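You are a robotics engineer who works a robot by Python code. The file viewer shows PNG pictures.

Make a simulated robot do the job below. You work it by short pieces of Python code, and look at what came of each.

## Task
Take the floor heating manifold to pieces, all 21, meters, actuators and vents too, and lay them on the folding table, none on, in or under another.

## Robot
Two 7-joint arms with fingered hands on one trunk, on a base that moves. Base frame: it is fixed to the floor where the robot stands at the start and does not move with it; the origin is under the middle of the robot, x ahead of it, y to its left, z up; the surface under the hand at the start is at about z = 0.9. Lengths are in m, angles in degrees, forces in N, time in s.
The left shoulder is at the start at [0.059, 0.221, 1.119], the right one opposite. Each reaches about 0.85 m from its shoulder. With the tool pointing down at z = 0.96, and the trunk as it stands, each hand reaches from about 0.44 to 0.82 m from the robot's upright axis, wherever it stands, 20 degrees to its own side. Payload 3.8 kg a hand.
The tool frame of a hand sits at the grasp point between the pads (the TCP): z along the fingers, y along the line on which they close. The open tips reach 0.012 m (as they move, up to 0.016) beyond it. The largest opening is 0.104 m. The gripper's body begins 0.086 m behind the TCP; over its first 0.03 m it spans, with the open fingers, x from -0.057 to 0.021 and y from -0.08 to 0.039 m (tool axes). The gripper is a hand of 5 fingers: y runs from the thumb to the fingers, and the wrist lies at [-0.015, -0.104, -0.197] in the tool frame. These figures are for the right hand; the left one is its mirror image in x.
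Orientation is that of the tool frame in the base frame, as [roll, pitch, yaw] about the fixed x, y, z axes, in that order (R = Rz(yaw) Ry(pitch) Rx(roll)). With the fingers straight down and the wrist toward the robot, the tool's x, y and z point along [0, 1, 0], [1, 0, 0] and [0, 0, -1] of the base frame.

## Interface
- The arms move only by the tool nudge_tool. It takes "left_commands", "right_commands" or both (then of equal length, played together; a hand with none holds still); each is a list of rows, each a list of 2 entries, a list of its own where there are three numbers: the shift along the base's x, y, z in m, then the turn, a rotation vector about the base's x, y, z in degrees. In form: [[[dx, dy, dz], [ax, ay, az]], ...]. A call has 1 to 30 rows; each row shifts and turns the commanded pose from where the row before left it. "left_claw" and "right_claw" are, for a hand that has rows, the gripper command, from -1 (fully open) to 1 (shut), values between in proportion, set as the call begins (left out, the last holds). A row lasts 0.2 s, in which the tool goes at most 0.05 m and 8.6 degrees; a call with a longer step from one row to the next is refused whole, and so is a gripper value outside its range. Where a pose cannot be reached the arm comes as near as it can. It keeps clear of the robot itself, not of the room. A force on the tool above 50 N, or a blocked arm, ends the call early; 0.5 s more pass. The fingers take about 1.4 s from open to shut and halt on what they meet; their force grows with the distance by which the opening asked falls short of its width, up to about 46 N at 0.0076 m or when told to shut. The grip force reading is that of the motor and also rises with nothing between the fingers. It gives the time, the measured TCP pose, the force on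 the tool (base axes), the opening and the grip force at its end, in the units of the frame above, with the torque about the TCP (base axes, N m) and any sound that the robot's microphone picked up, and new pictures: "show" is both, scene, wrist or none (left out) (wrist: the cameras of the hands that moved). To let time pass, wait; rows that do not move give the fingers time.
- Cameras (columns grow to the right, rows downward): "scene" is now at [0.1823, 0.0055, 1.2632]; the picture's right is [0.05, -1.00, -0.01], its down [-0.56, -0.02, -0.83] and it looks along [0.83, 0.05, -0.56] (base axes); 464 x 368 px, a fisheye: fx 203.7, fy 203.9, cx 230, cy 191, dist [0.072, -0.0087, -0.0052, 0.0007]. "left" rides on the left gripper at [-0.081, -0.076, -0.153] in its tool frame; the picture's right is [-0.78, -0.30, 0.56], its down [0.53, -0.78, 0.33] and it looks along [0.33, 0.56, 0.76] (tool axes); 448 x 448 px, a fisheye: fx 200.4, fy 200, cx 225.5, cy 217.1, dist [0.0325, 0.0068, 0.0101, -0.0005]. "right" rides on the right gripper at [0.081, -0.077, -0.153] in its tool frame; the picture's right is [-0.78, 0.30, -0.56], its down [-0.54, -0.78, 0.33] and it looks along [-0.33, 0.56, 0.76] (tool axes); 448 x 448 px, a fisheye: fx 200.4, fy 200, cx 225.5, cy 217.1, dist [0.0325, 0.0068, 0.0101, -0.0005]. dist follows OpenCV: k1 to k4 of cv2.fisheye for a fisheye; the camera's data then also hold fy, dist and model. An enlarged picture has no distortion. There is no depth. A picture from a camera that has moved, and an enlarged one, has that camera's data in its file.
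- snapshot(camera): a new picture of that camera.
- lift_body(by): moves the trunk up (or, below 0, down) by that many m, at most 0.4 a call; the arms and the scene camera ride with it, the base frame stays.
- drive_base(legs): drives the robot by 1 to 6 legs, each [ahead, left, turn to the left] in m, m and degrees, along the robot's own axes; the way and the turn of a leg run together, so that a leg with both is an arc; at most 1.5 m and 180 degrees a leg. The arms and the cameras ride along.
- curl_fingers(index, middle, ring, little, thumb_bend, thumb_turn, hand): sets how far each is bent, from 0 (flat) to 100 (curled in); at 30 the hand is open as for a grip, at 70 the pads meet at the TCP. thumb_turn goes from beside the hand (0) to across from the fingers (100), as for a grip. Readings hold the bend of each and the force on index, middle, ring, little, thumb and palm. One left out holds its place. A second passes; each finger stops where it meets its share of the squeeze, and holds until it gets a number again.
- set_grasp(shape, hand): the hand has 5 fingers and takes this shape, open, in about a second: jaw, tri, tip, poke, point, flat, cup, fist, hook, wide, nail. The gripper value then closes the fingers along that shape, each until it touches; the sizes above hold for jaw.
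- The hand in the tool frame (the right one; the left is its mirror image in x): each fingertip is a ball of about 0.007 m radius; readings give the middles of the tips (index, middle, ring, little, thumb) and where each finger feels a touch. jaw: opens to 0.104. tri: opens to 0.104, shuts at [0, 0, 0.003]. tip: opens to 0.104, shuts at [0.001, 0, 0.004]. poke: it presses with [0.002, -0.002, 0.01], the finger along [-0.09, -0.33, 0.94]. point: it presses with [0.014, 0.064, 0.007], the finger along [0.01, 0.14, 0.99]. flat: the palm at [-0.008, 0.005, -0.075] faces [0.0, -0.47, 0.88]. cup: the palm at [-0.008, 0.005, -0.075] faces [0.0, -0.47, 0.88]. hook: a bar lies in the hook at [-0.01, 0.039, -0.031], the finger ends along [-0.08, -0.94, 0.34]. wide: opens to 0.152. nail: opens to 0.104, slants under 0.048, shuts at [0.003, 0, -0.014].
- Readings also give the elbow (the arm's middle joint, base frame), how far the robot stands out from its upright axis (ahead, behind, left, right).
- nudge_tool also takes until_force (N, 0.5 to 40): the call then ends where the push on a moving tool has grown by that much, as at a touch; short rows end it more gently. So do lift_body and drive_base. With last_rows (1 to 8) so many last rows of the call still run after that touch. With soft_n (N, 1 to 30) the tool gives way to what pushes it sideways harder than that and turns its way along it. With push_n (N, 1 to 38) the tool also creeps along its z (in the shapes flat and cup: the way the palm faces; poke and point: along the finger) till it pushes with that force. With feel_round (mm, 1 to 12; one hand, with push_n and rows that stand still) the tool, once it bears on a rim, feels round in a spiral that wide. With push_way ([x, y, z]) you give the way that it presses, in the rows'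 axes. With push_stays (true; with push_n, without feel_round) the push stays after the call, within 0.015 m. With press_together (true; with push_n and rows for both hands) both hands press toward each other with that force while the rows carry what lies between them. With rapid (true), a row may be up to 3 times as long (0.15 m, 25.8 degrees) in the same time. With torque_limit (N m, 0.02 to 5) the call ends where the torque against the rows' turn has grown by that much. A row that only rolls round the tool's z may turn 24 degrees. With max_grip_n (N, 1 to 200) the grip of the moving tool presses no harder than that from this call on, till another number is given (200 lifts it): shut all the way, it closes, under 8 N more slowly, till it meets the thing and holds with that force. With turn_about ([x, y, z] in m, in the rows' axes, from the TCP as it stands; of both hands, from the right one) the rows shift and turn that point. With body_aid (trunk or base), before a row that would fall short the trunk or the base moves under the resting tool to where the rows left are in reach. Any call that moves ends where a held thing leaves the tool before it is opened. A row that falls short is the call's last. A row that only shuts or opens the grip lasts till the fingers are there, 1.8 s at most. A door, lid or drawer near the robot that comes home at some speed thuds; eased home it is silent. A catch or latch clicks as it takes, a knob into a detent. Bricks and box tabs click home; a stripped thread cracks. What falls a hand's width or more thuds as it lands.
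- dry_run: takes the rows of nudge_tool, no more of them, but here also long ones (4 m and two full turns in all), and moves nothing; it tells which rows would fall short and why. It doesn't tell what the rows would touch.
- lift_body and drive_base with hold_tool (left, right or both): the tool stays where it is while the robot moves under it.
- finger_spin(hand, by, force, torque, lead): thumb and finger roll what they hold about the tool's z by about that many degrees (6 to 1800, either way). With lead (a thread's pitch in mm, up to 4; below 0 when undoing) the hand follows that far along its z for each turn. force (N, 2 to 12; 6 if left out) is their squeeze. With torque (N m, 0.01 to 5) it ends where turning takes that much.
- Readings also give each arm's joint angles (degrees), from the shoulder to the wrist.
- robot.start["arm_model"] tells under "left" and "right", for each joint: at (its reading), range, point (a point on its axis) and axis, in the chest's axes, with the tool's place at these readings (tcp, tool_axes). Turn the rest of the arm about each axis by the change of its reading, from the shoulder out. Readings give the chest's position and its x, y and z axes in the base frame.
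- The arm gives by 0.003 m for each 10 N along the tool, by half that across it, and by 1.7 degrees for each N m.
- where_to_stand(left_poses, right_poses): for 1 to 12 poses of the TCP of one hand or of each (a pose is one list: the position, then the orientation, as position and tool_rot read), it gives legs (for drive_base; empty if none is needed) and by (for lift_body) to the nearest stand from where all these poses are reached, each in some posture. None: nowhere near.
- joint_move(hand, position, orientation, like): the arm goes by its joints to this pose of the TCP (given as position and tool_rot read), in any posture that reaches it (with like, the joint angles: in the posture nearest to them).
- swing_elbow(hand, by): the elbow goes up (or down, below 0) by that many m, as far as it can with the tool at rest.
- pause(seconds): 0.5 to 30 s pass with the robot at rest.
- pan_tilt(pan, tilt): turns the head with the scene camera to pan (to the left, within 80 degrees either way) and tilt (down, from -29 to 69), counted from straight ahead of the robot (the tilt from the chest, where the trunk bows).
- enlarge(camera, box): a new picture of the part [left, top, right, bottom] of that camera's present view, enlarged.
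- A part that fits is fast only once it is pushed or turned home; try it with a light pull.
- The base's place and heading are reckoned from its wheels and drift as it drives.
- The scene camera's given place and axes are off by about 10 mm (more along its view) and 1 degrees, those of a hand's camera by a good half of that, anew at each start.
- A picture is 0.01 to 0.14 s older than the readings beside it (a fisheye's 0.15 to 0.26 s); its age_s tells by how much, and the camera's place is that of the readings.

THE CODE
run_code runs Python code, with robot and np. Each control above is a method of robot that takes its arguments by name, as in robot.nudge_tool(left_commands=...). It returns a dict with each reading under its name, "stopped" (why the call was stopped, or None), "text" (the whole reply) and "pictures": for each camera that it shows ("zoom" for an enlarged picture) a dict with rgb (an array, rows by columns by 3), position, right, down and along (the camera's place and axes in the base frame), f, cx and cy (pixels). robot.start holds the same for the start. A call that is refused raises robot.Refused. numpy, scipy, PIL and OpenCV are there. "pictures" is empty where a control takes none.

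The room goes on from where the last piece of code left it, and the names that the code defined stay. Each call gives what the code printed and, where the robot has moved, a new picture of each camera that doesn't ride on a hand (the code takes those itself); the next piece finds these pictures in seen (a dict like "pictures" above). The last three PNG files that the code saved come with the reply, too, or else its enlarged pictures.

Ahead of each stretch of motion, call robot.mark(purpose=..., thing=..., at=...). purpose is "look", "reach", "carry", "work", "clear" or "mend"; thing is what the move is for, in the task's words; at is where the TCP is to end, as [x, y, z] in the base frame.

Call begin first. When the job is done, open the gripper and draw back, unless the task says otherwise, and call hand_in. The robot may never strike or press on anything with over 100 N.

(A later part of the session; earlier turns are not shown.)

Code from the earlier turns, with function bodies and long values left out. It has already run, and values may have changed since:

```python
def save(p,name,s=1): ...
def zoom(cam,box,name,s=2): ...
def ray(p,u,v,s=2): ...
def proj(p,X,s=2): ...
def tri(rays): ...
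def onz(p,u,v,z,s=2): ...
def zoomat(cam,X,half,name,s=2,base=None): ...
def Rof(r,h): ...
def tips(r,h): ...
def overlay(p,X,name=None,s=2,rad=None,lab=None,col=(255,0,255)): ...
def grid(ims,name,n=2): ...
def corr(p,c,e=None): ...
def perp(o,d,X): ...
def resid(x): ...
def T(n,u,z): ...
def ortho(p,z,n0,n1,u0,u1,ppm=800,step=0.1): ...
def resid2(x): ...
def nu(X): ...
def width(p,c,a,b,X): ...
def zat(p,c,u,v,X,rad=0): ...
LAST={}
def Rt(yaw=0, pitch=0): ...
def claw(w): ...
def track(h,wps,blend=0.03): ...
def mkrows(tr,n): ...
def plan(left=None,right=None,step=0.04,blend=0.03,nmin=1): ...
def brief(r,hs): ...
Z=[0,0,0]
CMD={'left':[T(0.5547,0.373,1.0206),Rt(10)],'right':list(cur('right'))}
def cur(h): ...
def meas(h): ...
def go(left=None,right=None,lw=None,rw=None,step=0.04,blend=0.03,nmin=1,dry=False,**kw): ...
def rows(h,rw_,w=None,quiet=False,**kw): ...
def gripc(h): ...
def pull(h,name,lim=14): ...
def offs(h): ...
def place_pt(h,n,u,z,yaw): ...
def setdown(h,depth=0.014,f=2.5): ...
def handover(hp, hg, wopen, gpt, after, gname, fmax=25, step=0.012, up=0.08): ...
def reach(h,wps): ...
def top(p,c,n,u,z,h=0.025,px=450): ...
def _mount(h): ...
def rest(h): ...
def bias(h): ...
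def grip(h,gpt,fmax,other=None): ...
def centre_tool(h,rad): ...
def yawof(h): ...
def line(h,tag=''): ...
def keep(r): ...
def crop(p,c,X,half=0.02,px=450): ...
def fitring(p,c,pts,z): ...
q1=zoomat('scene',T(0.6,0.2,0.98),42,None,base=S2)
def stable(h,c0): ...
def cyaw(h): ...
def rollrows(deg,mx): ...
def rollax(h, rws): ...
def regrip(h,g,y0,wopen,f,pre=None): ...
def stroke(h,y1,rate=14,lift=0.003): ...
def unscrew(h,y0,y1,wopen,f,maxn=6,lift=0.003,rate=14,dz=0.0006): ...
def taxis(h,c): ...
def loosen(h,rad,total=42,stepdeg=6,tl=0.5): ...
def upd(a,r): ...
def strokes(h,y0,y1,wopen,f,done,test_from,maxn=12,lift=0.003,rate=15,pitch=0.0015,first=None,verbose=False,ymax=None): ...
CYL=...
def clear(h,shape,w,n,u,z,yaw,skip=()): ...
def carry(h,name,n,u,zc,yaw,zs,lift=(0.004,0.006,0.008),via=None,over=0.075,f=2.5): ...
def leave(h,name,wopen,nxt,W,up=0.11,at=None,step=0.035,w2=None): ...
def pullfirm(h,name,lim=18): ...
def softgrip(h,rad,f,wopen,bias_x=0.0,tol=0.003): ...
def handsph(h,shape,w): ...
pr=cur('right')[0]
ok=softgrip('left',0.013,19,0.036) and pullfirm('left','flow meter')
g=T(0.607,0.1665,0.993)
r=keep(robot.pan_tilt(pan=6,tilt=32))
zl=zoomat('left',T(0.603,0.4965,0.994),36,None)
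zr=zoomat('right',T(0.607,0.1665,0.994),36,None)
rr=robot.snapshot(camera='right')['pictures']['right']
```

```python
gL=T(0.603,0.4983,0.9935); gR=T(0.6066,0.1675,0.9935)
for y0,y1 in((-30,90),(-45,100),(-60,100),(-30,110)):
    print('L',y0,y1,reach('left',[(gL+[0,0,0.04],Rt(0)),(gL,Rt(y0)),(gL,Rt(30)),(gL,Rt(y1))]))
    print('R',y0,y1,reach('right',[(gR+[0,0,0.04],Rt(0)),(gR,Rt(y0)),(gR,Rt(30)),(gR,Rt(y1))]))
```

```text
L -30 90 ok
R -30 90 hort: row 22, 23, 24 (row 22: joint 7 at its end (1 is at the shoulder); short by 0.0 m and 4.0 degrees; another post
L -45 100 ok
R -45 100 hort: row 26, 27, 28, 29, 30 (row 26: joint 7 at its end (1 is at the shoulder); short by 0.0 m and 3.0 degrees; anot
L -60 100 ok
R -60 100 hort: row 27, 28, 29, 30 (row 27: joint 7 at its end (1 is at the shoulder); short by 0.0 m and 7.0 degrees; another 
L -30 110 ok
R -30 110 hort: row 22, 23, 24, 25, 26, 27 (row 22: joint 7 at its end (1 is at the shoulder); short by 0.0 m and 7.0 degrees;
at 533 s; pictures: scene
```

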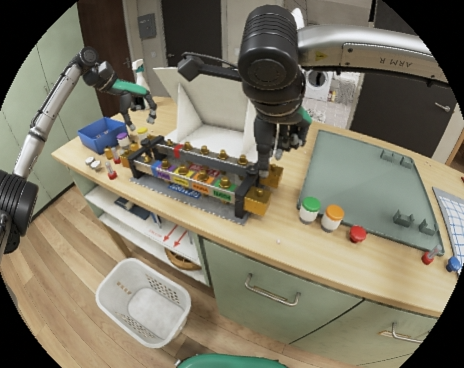

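```python
robot.mark(purpose='reach',thing='clamp knobs',at=list(gL))
r=go(left=[(gL+[0,0,0.045],Rt(-22.5)),(gL,Rt(-22.5))],right=[(gR+[0,0,0.05],Rt(-22.5)),(gR,Rt(-22.5))],lw=0.044,rw=0.044,step=0.022,blend=0.012)
ok=softgrip('left',0.014,27,0.038,bias_x=-0.0005,tol=0.002)
if ok:
    robot.mark(purpose='work',thing='clamp knob',at=list(gL))
    loosen('left',0.014,total=42)
zl=zoomat('left',gL,36,None); top(zl,'l',0.603,0.4965,0.994,h=0.03,px=600).save('a.png')
zb=zoomat('scene',gL,20,'b.png')
```

```text
t=535.2 stop=None
  left nuz=[0.6022 0.4999 0.9929] yaw=-22.6 F=[0.2, -0.3, 0.5] T=[0.01, 0.0, 0.01] w=0.0432 gf=0.1 ff=[0.0, 0.1, 0.0, 0.1, 0.0, 0.0]
  right nuz=[0.6059 0.1659 0.9925] yaw=-22.4 F=[-0.3, -0.5, 0.8] T=[0.04, -0.02, -0.01] w=0.0428 gf=0.1 ff=[0.1, 0.0, 0.0, 0.0, 0.0, 0.0]
  left joints allow a turn about the tool's z of: [30.0, -150.0] | right joints allow a turn about the tool's z of: [70.0, -90.0]
soft c=[-0.0034 -0.0003  0.0008] t=537.1 None [0.6021 0.5    0.9928] yaw -22.6 F [1.2, -0.2, -0.2] Tz -0.01 w 0.0211 [3.6, 2.0, 0.1, 0.0, 5.1] [-0.0087  0.0193  0.0089  0.0158  0.0001 -0.0202] 
soft c=[-0.0004  0.0007  0.0007] t=540.4 None [0.6024 0.4996 0.9932] yaw -22.6 F [1.5, -0.5, 0.3] Tz 0.01 w 0.0221 [4.0, 2.3, 0.0, 0.0, 4.6] [-0.0085  0.0192  0.009   0.0186 -0.0001 -0.0195] 
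firm c=[-0.0008  0.0011 -0.0004] t=541.3 None [0.6023 0.4998 0.9929] yaw -22.6 F [0.7, 0.2, 0.9] Tz 0.01 w 0.021 [11.2, 10.2, 0.1, 0.0, 17.3] [-0.0091  0.0183  0.0088  0.0176 -0.0009 -0.018 ] 
6 T=-0.01 t=542.2 None [0.6022 0.4969 0.9925] yaw -16.8 F [-0.6, 0.2, -0.3] Tz -0.01 w 0.0189 [13.0, 11.4, 0.0, 0.1, 23.2] [-0.0097  0.0166  0.009   0.017   0.0025 -0.0178] 
12 T=-0.06 t=543.1 None [0.6023 0.4966 0.9924] yaw -10.7 F [-1.8, 1.1, 0.2] Tz -0.06 w 0.0182 [12.3, 10.3, 0.1, 0.0, 25.1] [-0.0097  0.0166  0.0096  0.016   0.0027 -0.018 ] 
18 T=-0.08 t=543.9 None [0.602  0.4973 0.9925] yaw -4.4 F [-0.3, 2.1, 0.5] Tz -0.08 w 0.0176 [14.5, 10.9, 0.1, 0.0, 26.4] [-0.0095  0.0168  0.0096  0.016   0.003  -0.0172] 
24 T=-0.07 t=544.7 None [0.6015 0.4997 0.993 ] yaw 1.2 F [0.5, 3.7, 0.1] Tz -0.06 w 0.0181 [16.8, 12.0, 0.0, 0.0, 25.3] [-0.0097  0.0184  0.0096  0.016  -0.0012 -0.0166] 
30 T=-0.05 t=545.5 None [0.6012 0.4999 0.993 ] yaw 7.2 F [-0.4, 4.4, 0.6] Tz -0.05 w 0.0177 [14.7, 12.6, 0.0, 0.1, 24.0] [-0.0109  0.018   0.0102  0.0153 -0.002  -0.0168] 
36 T=-0.06 t=546.2 None [0.6011 0.4992 0.9932] yaw 13.6 F [-1.2, 3.7, 0.0] Tz -0.06 w 0.0174 [14.7, 13.2, 0.1, 0.0, 24.8] [-0.0109  0.0173  0.0096  0.0168 -0.0014 -0.0169] 
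42 T=-0.04 t=547.0 None [0.6015 0.4997 0.9938] yaw 19.5 F [-2.4, 3.5, 0.8] Tz -0.04 w 0.0174 [14.8, 13.1, 0.1, 0.0, 25.5] [-0.0109  0.0173  0.0096  0.0168 -0.0014 -0.0169]
at 547 s; pictures: scene, a.png, b.png
```

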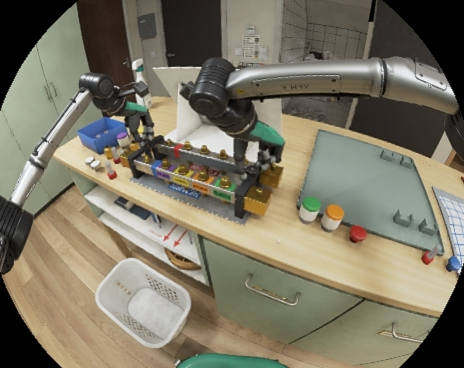

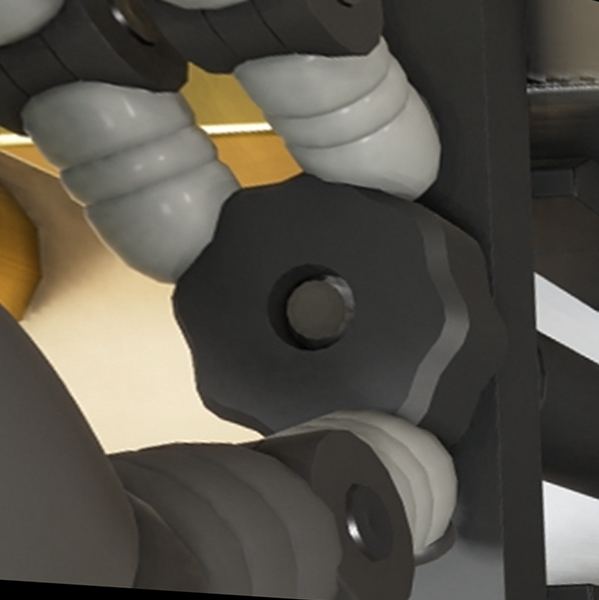

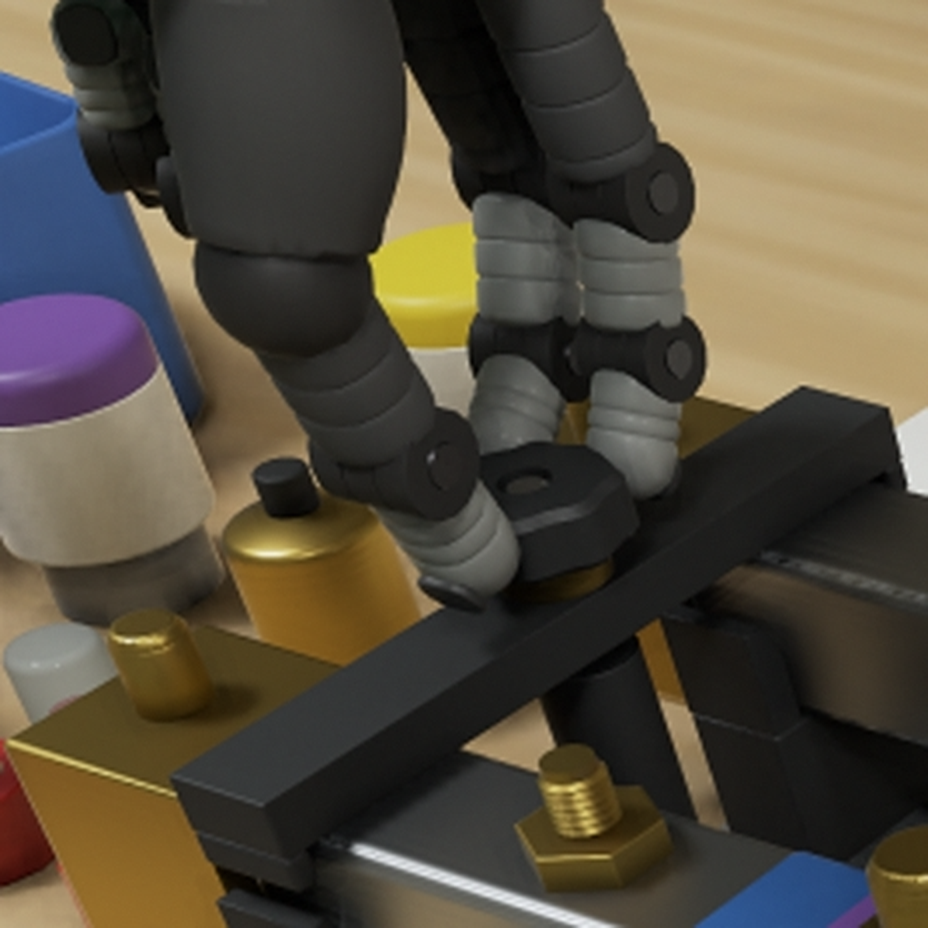

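```python
ok=softgrip('right',0.014,20,0.038,tol=0.003)
if ok:
    robot.mark(purpose='work',thing='clamp knobs',at=list(gR))
    r=rows('right',[(Z,[0,0,5])]*8,quiet=True,torque_limit=0.35); line('right'); print(centre_tool('right',0.014))
def rows2(d,quiet=True,**kw):
    a={}
    n=max(len(v) for v in d.values())
    for h,v in d.items(): a[h+'_commands']=[[[float(x) for x in p],[float(x) for x in t]] for p,t in list(v)+[(Z,Z)]*(n-len(v))]
    w=kw.pop('w',None)
    if w is not None:
        for h in d: a[h+'_claw']=claw(w)
    r=keep(robot.nudge_tool(**a,**kw)); upd(a,r); return r
YR={'left':(-48,82),'right':(-60,68)}
DONE={'left':42,'right':40}
def turn2(hs,rate=15):
    r=rows2({h:rollax(h,rollrows(YR[h][1]-cyaw(h),rate)) for h in hs},w=0,max_grip_n=10)
    return r
if ok and not r['stopped']:
    for h in YR: DONE[h]+=YR[h][1]-cyaw(h)
    r=turn2(['left','right'])
    for h in YR: line(h,h)
zl=zoomat('left',gL,36,None); zr=zoomat('right',gR,36,None)
grid([top(zl,'l',0.603,0.4965,0.994,h=0.03,px=600),top(zr,'r',0.607,0.1665,0.994,h=0.03,px=600)],'a.png')
```

```text
soft c=[ 0.0029  0.0003 -0.0001] t=549.2 None [0.6062 0.1657 0.9929] yaw -22.5 F [0.5, -2.2, 0.7] Tz -0.03 w 0.0201 [6.1, 2.4, 0.1, 0.1, 6.7] [ 0.0085  0.0189 -0.0087  0.0159  0.0002 -0.0189] 
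firm c=[ 0.0036  0.0002 -0.    ] t=549.9 None [0.6061 0.1656 0.9927] yaw -22.5 F [1.4, -2.1, -0.6] Tz -0.05 w 0.0183 [11.9, 9.7, 0.0, 0.0, 18.3] [ 0.0076  0.0192 -0.0093  0.0147 -0.0003 -0.0189] 
 t=551.9 None [0.6073 0.1651 0.9919] yaw 17.3 F [2.3, -5.4, -1.4] Tz 0.0 w 0.0179 [11.8, 12.0, 0.0, 0.1, 19.2] [ 0.0076  0.0177 -0.0085  0.0158 -0.0013 -0.0179] 
[ 0.0015  0.0003 -0.0011]
left t=553.5 None [0.6005 0.4975 0.9941] yaw 81.9 F [-4.1, 2.8, 1.3] Tz -0.01 w 0.0197 [7.3, 4.1, 0.0, 0.1, 10.1] [-0.0092  0.0181  0.0094  0.0159  0.0002 -0.019 ] 
right t=553.5 None [0.6092 0.1666 0.9916] yaw 68.0 F [5.0, -1.9, -0.2] Tz -0.02 w 0.0172 [7.8, 5.4, 0.0, 0.1, 10.3] [ 0.0094  0.0181 -0.0087  0.0151 -0.0008 -0.0184]
at 553 s; pictures: scene, a.png
```

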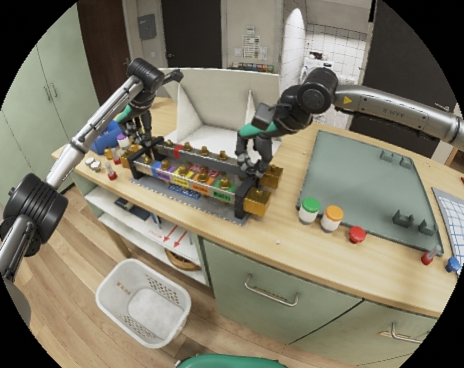

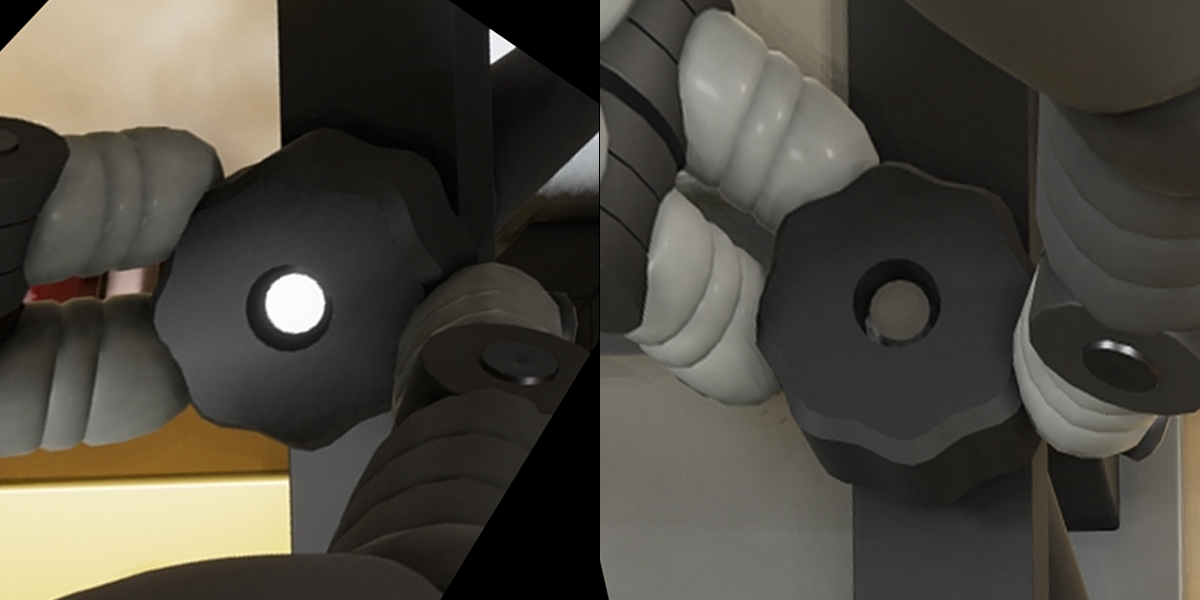

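```python
COFF={'left':np.zeros(3),'right':np.zeros(3)}; LIFTED={'left':0,'right':0}
def cycle(hs,pitch=0.00125,test=False,lift=0.003):
    d={}
    for h in hs:
        F=np.array(LAST[h+'_ft_force'])*[1,1,0]
        c=np.clip(F*0.00015*(np.linalg.norm(F)>2)+0.35*COFF[h],-0.0012,0.0012)+[0,0,pitch*(YR[h][1]-YR[h][0])/360-LIFTED[h]]; LIFTED[h]=0
        d[h]=[(c,Z),(Z,Z)]+rollax(h,rollrows(YR[h][0]-cyaw(h),19))
    r=rows2(d,w=0.041)
    if r['stopped']: print('back',r['stopped']); return None
    r=rows2({h:[(Z,Z)]*4 for h in hs},w=0,max_grip_n=9)
    o=''
    for h in hs:
        c=centre_tool(h,0.014); COFF[h]=meas(h)[1]@np.array([c[0],c[1],0])*[1,1,0]; o+=' %s c=%s'%(h[0],(c[:2]*1000).round(1))
        if r['stopped'] or r[h+'_gripper_width']<0.01 or abs(c[0])>0.0055: print('grip!',o); line(h); return None
    r=rows2({h:rollax(h,rollrows(YR[h][1]-cyaw(h),15)) for h in hs})
    for h in hs:
        DONE[h]+=YR[h][1]-YR[h][0]; o+=' | %s %d z=%.4f F=%s Tz=%.2f w=%.3f'%(h[0],DONE[h],meas(h)[0][2],r[h+'_ft_force'],r[h+'_torque'][2],r[h+'_gripper_width'])
    print('t=%.0f'%r['t'],o,r.get('heard',''))
    if r['stopped'] or any(r[h+'_gripper_width']<0.01 or np.hypot(*r[h+'_ft_force'][:2])>10 for h in hs): print('turn!',r['stopped']); return None
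    res={h:False for h in hs}
    if test:
        r=rows2({h:[([0,0,lift/2],Z)]*2+[(Z,Z)]*2 for h in hs})
        for h in hs: LIFTED[h]=lift; res[h]=r[h+'_mean force'][2]>-1.0; print('   pull',h,r[h+'_mean force'],'z=%.4f'%meas(h)[0][2])
    return res
for i in range(8):
    res=cycle(['left','right'],test=(i==7))
    if res is None: break
print(res,LAST['chest position'])
zb=zoomat('scene',gL,16,'b.png'); zc=zoomat('scene',gR,20,'c.png')
```

```text
t=564  l c=[-1.   0.5] r c=[-0.7  0.1] | l 234 z=0.9966 F=[-0.5, -1.0, 1.9] Tz=-0.03 w=0.020 | r 218 z=0.9934 F=[-1.4, 1.8, -0.9] Tz=-0.03 w=0.022 
  !! cmd-meas left [-0.0035 -0.0012 -0.0079]
t=573  l c=[1.  0.3] r c=[ 0.  -1.1] | l 364 z=1.0023 F=[4.4, -0.1, 12.9] Tz=-0.05 w=0.021 | r 346 z=0.9920 F=[4.8, -0.9, -2.7] Tz=-0.04 w=0.023 
t=583  l c=[-0.3 -0. ] r c=[-0.   0.8] | l 494 z=0.9954 F=[-4.5, 0.6, 1.4] Tz=-0.04 w=0.022 | r 474 z=0.9973 F=[-0.8, 2.6, 0.2] Tz=-0.02 w=0.022 
t=592  l c=[-0.4 -0.5] r c=[-0.6 -1.1] | l 624 z=0.9967 F=[-0.7, 1.8, 0.3] Tz=-0.03 w=0.019 | r 602 z=0.9960 F=[-1.7, 1.8, -3.1] Tz=-0.05 w=0.019 
t=601  l c=[-0.1 -1.2] r c=[ 2.3 -1. ] | l 754 z=0.9965 F=[5.8, -0.2, 1.7] Tz=-0.01 w=0.018 | r 730 z=0.9956 F=[2.5, -3.3, 0.6] Tz=-0.05 w=0.019 
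t=610  l c=[0.6 0.2] r c=[-1.5  0.3] | l 884 z=0.9971 F=[-7.7, -0.2, 0.1] Tz=-0.03 w=0.022 | r 858 z=0.9955 F=[-2.5, 1.2, -0.7] Tz=-0.03 w=0.020 
  !! cmd-meas left [-0.0013 -0.0004 -0.0082]
t=618  l c=[ 1.  -0.7] r c=[0.9 0.7] | l 1014 z=1.0049 F=[4.8, 0.5, 11.2] Tz=-0.03 w=0.019 | r 986 z=0.9956 F=[-0.9, 2.1, -0.8] Tz=-0.05 w=0.024 
t=626  l c=[0.8 0.5] r c=[ 0.6 -0.7] | l 1144 z=0.9974 F=[-2.8, -1.5, 2.3] Tz=-0.05 w=0.021 | r 1114 z=0.9973 F=[2.5, 0.8, 0.6] Tz=-0.04 w=0.021 
   pull left [-1.47, -0.37, -3.77] z=0.9988
   pull right [1.57, 0.64, -3.49] z=0.9976
{'left': False, 'right': False} [0.1081, -0.0656, 1.1336]
at 627 s; pictures: scene, b.png, c.png
```

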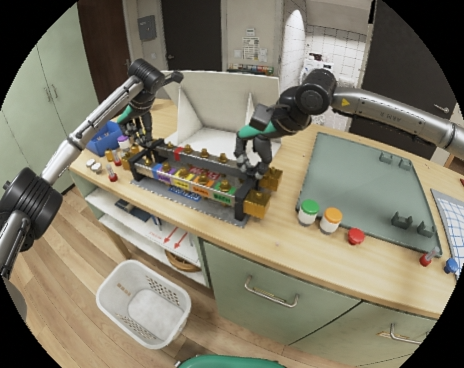

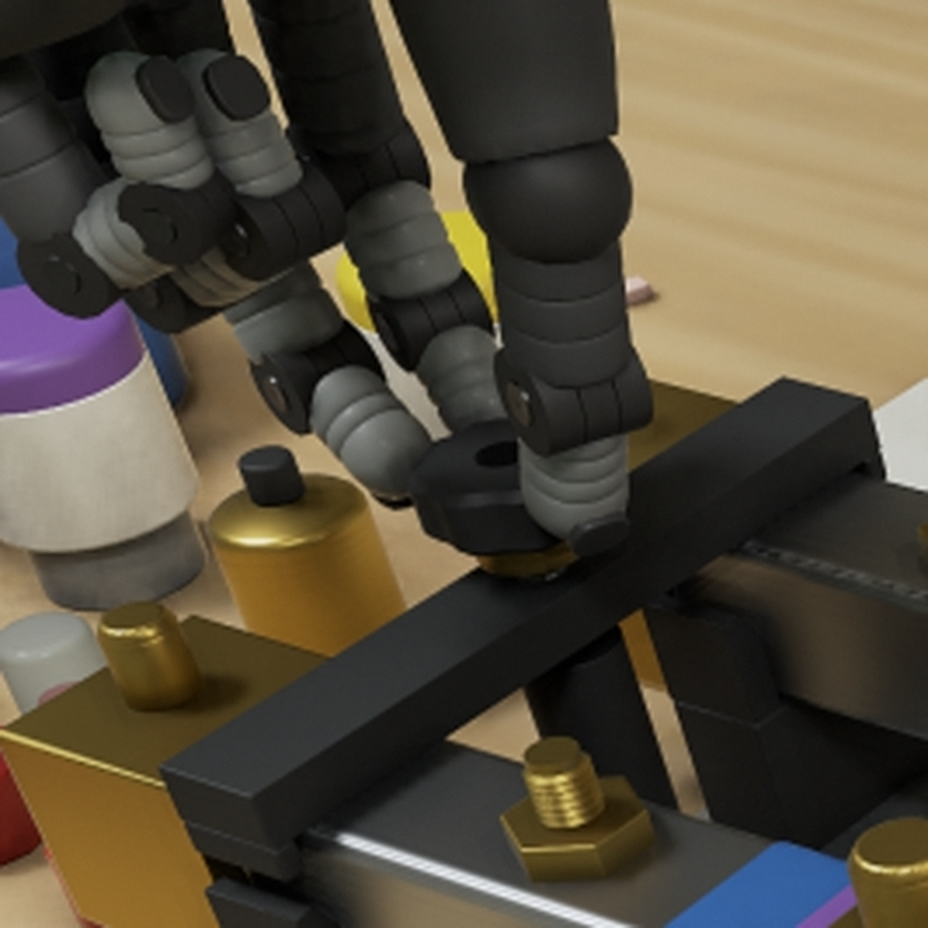

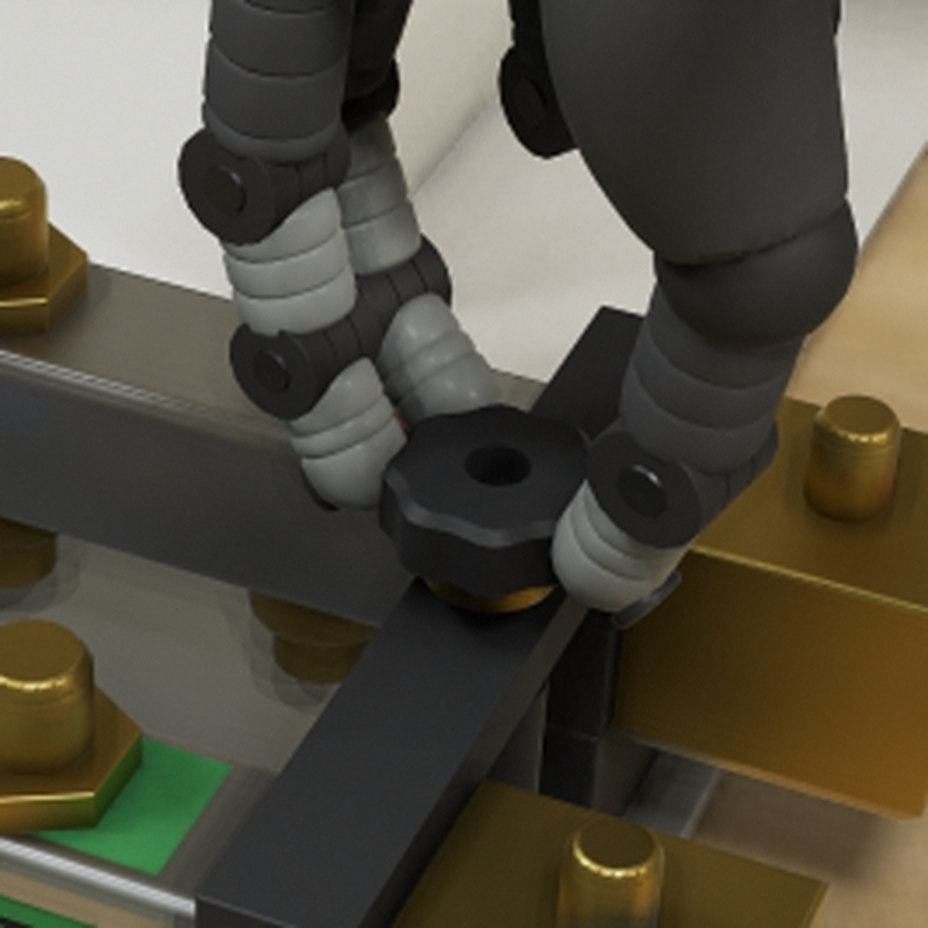

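```python
zr=zoomat('right',gR,30,'a.png'); zl=zoomat('left',gL,30,'b.png')
print(zat(zc,'s',498,466,gR), zat(q1,'s',644,446,T(0.6075,0.1645,0)), zat(zb,'s',502,452,gL))
print(LAST['left_joint angles'],LAST['right_joint angles'])
```

```text
0.9963 0.9927 0.9971
[86.7, 34.8, -56.0, 71.9, 31.7, -107.3, 77.3] [114.3, 34.0, -96.8, 98.8, -90.5, 54.6, -158.4]
at 627 s; pictures: a.png, b.png
```

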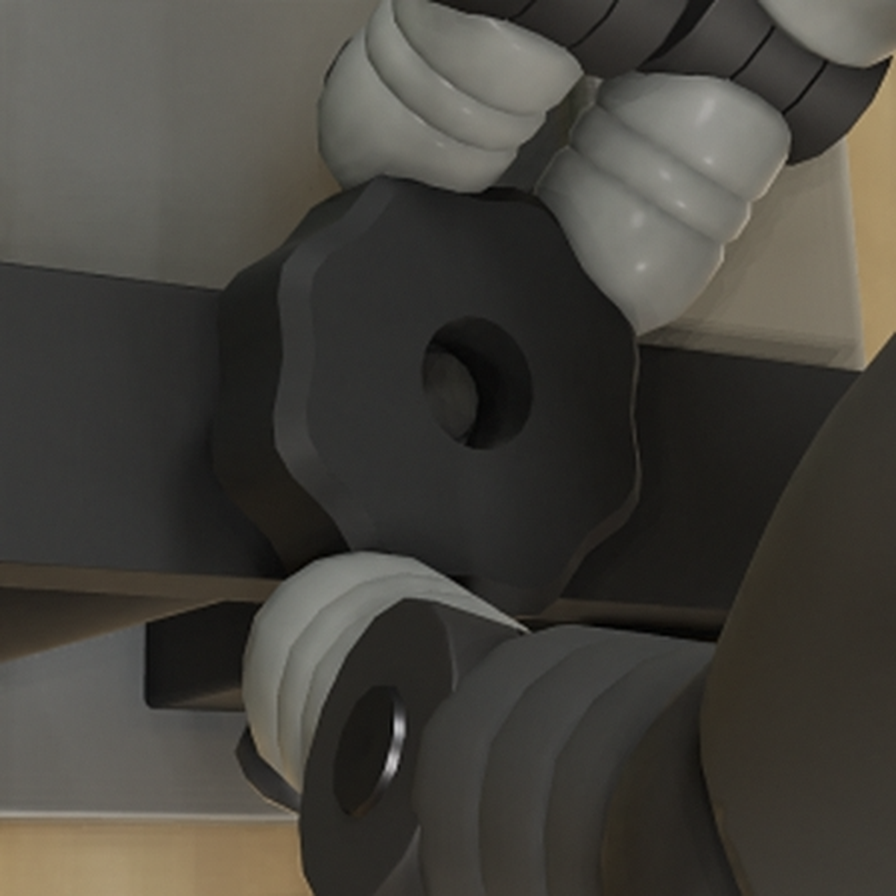

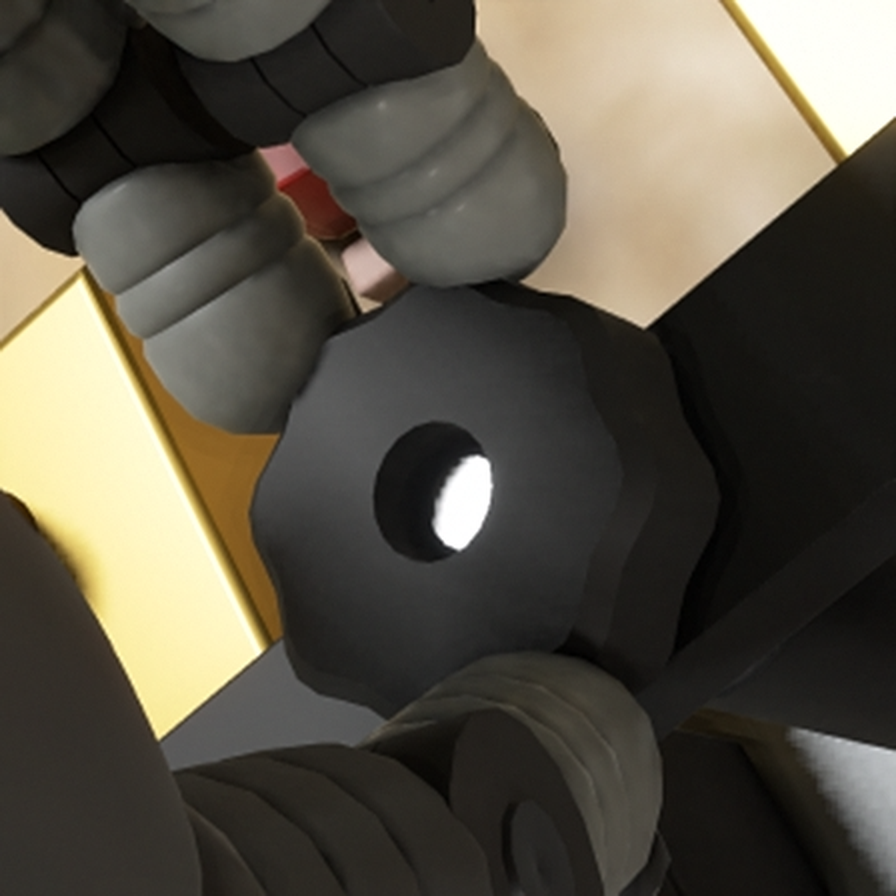

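```python
YR['left']=(-52,77)
for i in range(10):
    res=cycle(['left','right'],test=(i%2==1))
    if res is None or any(res.values()): break
print(res,LAST['chest position'])
zb=zoomat('scene',gL,16,'b.png'); zc=zoomat('scene',gR,20,'c.png')
```

```text
!! cmd-meas left [ 0.0009 -0.0007 -0.0061]
t=635  l c=[1.9 0.9] r c=[0.4 0.8] | l 1273 z=1.0037 F=[0.7, 0.9, 6.1] Tz=-0.05 w=0.021 | r 1242 z=0.9982 F=[-0.3, -4.8, 0.3] Tz=0.01 w=0.021 
  !! cmd-meas left [ 0.0015 -0.0009 -0.0085]
t=644  l c=[-1.5  1. ] r c=[-0.6 -0.5] | l 1402 z=1.0065 F=[0.9, 0.8, 8.9] Tz=-0.01 w=0.019 | r 1370 z=0.9986 F=[-1.5, 1.4, 1.1] Tz=-0.01 w=0.022 
  !! cmd-meas left [ 0.0014 -0.0012 -0.0056]
   pull left [-1.36, -0.14, 5.56] z=1.0066
   pull right [-2.8, 1.77, -1.14] z=0.9988
{'left': True, 'right': False} [0.107, -0.0666, 1.1296]
at 645 s; pictures: scene, b.png, c.png
```

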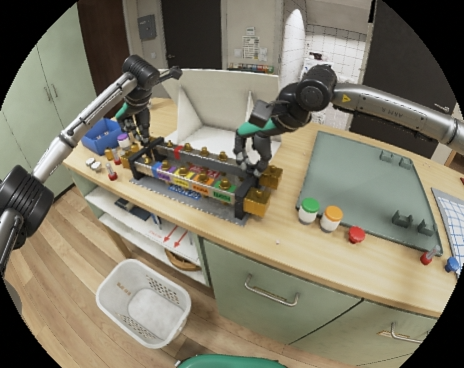

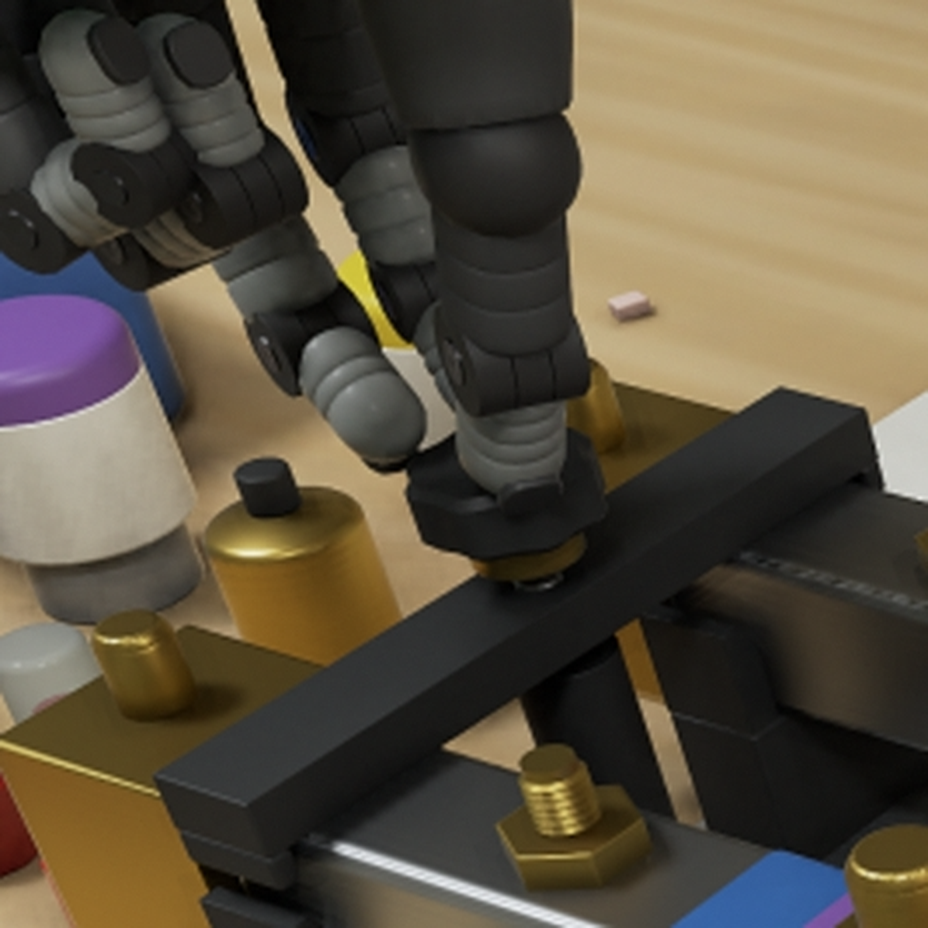

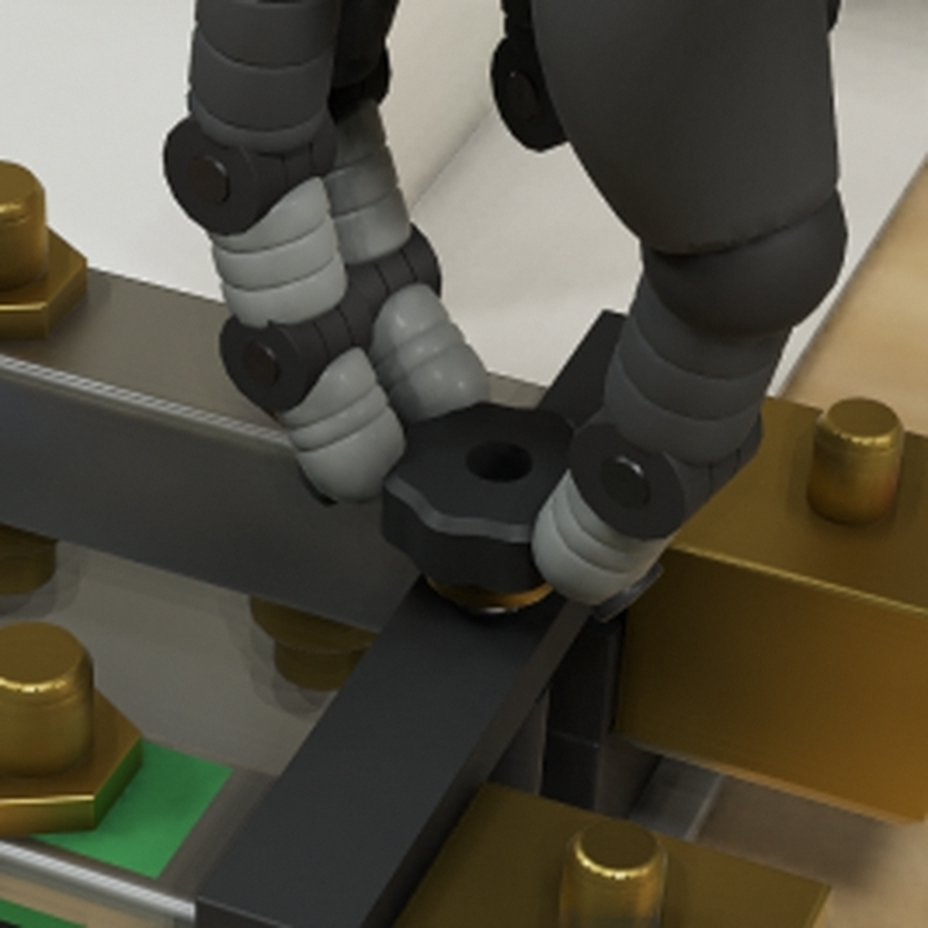

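```python
YR['left']=(-40,78)
LIFTED['left']+=0.002; LIFTED['right']+=0.001
def cycle(hs,pitch=0.00125,test=False,lift=0.004):
    d={}
    for h in hs:
        F=np.array(LAST[h+'_ft_force'])*[1,1,0]
        c=np.clip(F*0.00012*(np.linalg.norm(F)>2)+0.3*COFF[h],-0.0012,0.0012)+[0,0,pitch*(YR[h][1]-YR[h][0])/360-LIFTED[h]]; LIFTED[h]=0
        d[h]=[(Z,Z),(c,Z)]+rollax(h,rollrows(YR[h][0]-cyaw(h),19))
    r=rows2(d,w=0.041)
    if r['stopped']: print('back',r['stopped']); return None
    r=rows2({h:[(Z,Z)]*4 for h in hs},w=0,max_grip_n=9)
    o=''
    for h in hs:
        c=centre_tool(h,0.014); COFF[h]=meas(h)[1]@np.array([c[0],c[1],0])*[1,1,0]; o+=' %s c=%s z=%.4f'%(h[0],(c[:2]*1000).round(1),meas(h)[0][2])
        if r['stopped'] or r[h+'_gripper_width']<0.01 or abs(c[0])>0.0055: print('grip!',o); line(h); return None
    r=rows2({h:rollax(h,rollrows(YR[h][1]-cyaw(h),14)) for h in hs})
    z0={}
    for h in hs:
        z0[h]=meas(h)[0][2]; DONE[h]+=YR[h][1]-YR[h][0]; o+=' | %s %d z=%.4f F=%s w=%.3f'%(h[0],DONE[h],z0[h],r[h+'_ft_force'],r[h+'_gripper_width'])
    print('t=%.0f'%r['t'],o,r.get('heard',''))
    if r['stopped'] or any(r[h+'_gripper_width']<0.01 or np.hypot(*r[h+'_ft_force'][:2])>10 for h in hs): print('turn!',r['stopped']); return None
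    res={h:False for h in hs}
    if test:
        r=rows2({h:[([0,0,lift/2],Z)]*2+[(Z,Z)]*2 for h in hs})
        for h in hs:
            LIFTED[h]=lift; dz=meas(h)[0][2]-z0[h]; res[h]=(-1.2<r[h+'_mean force'][2]<0.7) and dz>0.002; print('   pull',h,r[h+'_mean force'],'dz=%.4f'%dz)
    return res
for i in range(8):
    res=cycle(['left','right'],test=(i%2==1))
    if res is None or any(res.values()): break
print(res,LAST['chest position'])
zb=zoomat('scene',gL,16,'b.png'); zc=zoomat('scene',gR,20,'c.png')
```

```text
t=656  l c=[-1.7 -0.6] z=0.9977 r c=[-0.6 -0.9] z=0.9960 | l 1520 z=0.9976 F=[-3.8, 2.5, 2.7] w=0.022 | r 1498 z=0.9961 F=[-2.5, -0.8, -1.3] w=0.021 
t=666  l c=[-0.1  0.3] z=0.9966 r c=[-0.3  0.2] z=0.9953 | l 1638 z=0.9990 F=[1.7, -1.8, 4.0] w=0.023 | r 1626 z=0.9976 F=[1.7, -2.2, 0.0] w=0.021 
   pull left [1.21, -1.6, -0.59] dz=0.0011
   pull right [1.59, -2.56, -1.11] dz=0.0009
t=676  l c=[-0.7  0.6] z=0.9990 r c=[ 1.4 -0. ] z=0.9964 | l 1756 z=0.9997 F=[1.5, -1.3, 0.2] w=0.023 | r 1754 z=0.9969 F=[2.9, -1.4, -0.2] w=0.023 
t=685  l c=[ 0.5 -0.5] z=0.9987 r c=[0.8 0.5] z=0.9965 | l 1874 z=0.9993 F=[3.4, -2.9, 2.8] w=0.021 | r 1882 z=0.9983 F=[-0.6, -0.6, 0.5] w=0.024 
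   pull left [2.65, -2.32, -0.61] dz=0.0024
   pull right [0.2, -0.08, 0.46] dz=0.0033
{'left': np.True_, 'right': np.True_} [0.1082, -0.0675, 1.131]
at 686 s; pictures: scene, b.png, c.png
```

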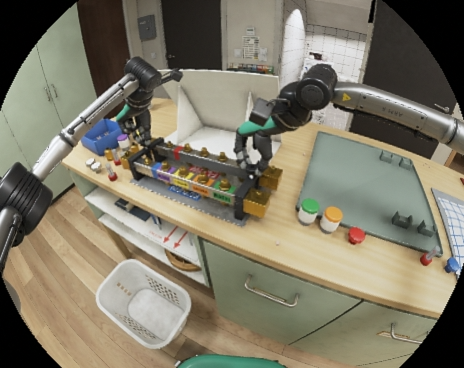

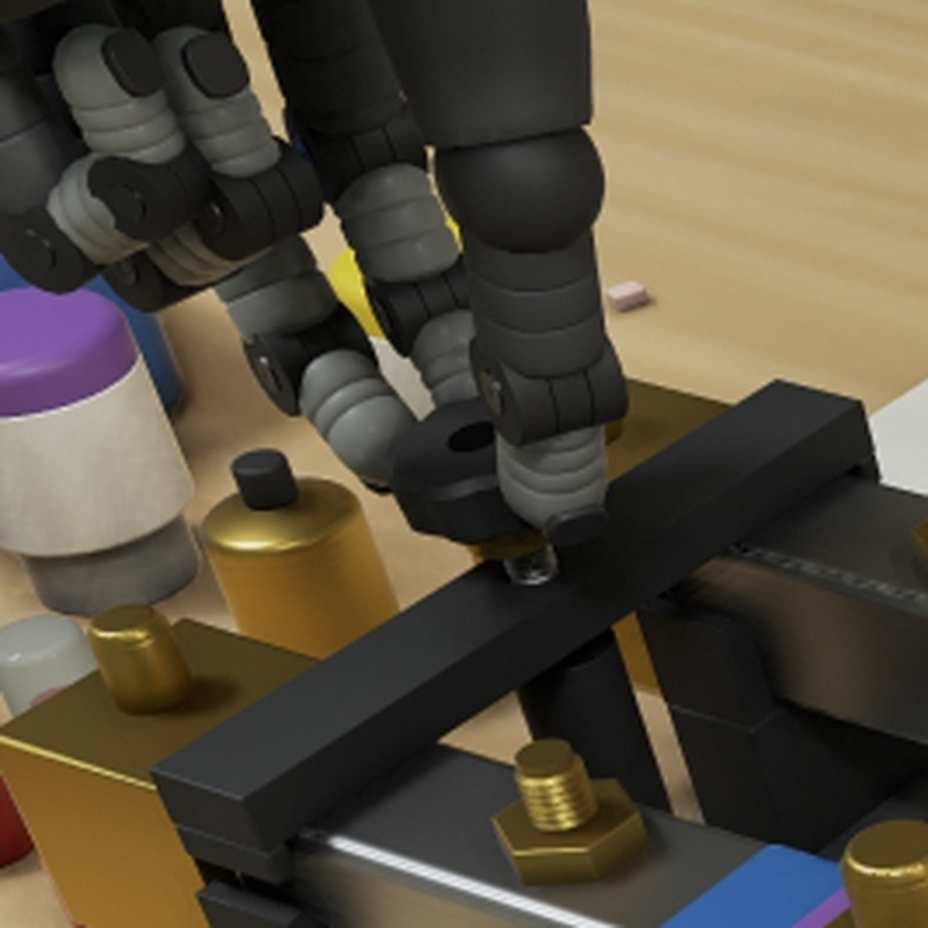

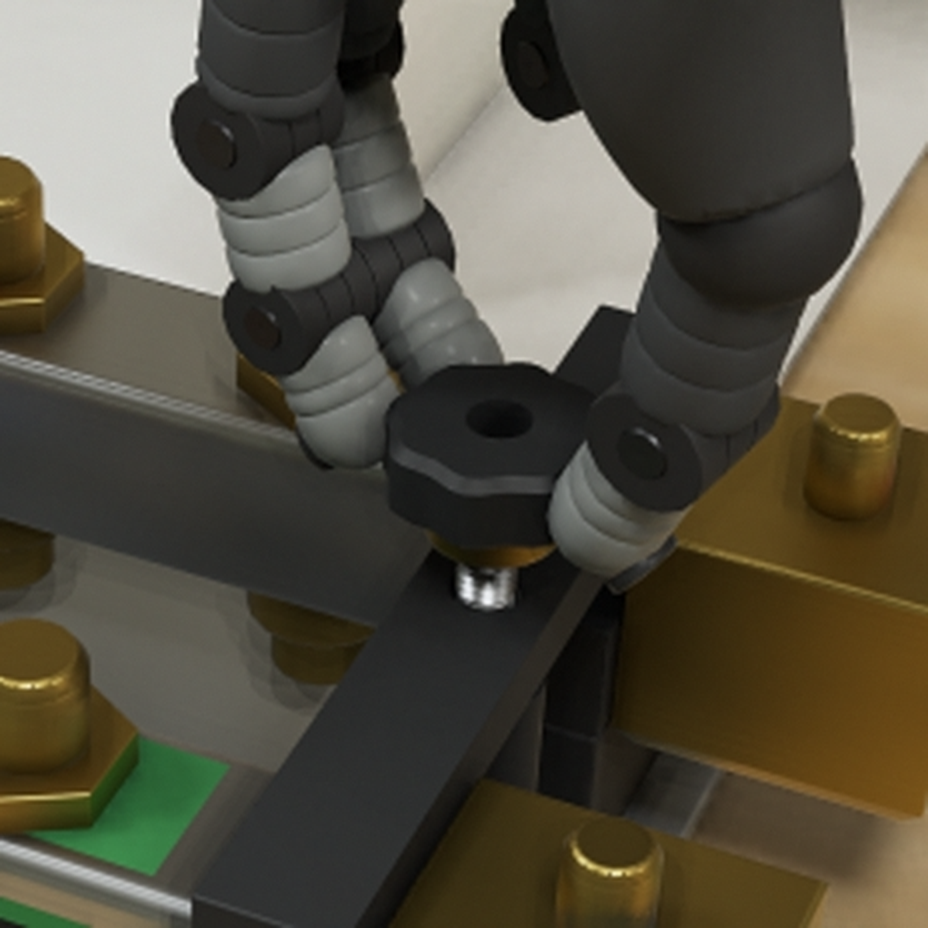

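```python
robot.mark(purpose='carry',thing='clamp knobs',at=list(T(0.501,0.630,0.912)))
r=rows2({h:[([0,0,0.0015],Z)]*2+[([0,0,0.004],Z)]*3 for h in('left','right')},until_force=4.5)
for h in('left','right'): line(h,h)
zb=zoomat('scene',gL+[0,0,0.01],16,'b.png'); zc=zoomat('scene',gR+[0,0,0.01],20,'c.png')
for k in('knobL','knobR'): del CYL[k]
for y_ in(-20,0,15,30): print('L',y_,clear('left','tri',0.038,0.503,0.629,0.913,y_))
for y_ in(-20,-10,0,10): print('R',y_,clear('right','tri',0.038,0.582,-0.341,0.913,y_))
```

```text
left t=688.2 None [0.601  0.4985 1.0165] yaw 77.5 F [-0.1, 0.0, -0.4] Tz 0.01 w 0.0207 [3.5, 5.4, 0.0, 0.1, 8.3] [-0.0089  0.0149  0.0086  0.0169  0.0011 -0.0202] 
right t=688.2 None [0.6069 0.1673 1.0155] yaw 67.7 F [0.3, 0.5, -0.7] Tz -0.01 w 0.0233 [3.4, 2.2, 0.0, 0.0, 4.8] [ 0.0075  0.0183 -0.0095  0.0188  0.0001 -0.0203] 
L -20 [('m2p', 11), ('m3c', 14), ('m1', 15)]
L 0 [('m2p', 7), ('m2c', 14), ('thFp', 14)]
L 15 [('m2p', 6), ('thFp', 7), ('m2c', 13)]
L 30 [('thFp', 0), ('m2p', 10), ('m2c', 14)]
R -20 [('bluep', 0), ('tray', 1), ('m4c', 22)]
R -10 [('tray', 1), ('bluep', 6), ('m4c', 17)]
R 0 [('tray', 2), ('bluep', 10), ('m4c', 12)]
R 10 [('tray', 1), ('m4c', 8), ('m4p', 14)]
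at 688 s; pictures: scene, b.png, c.png
```

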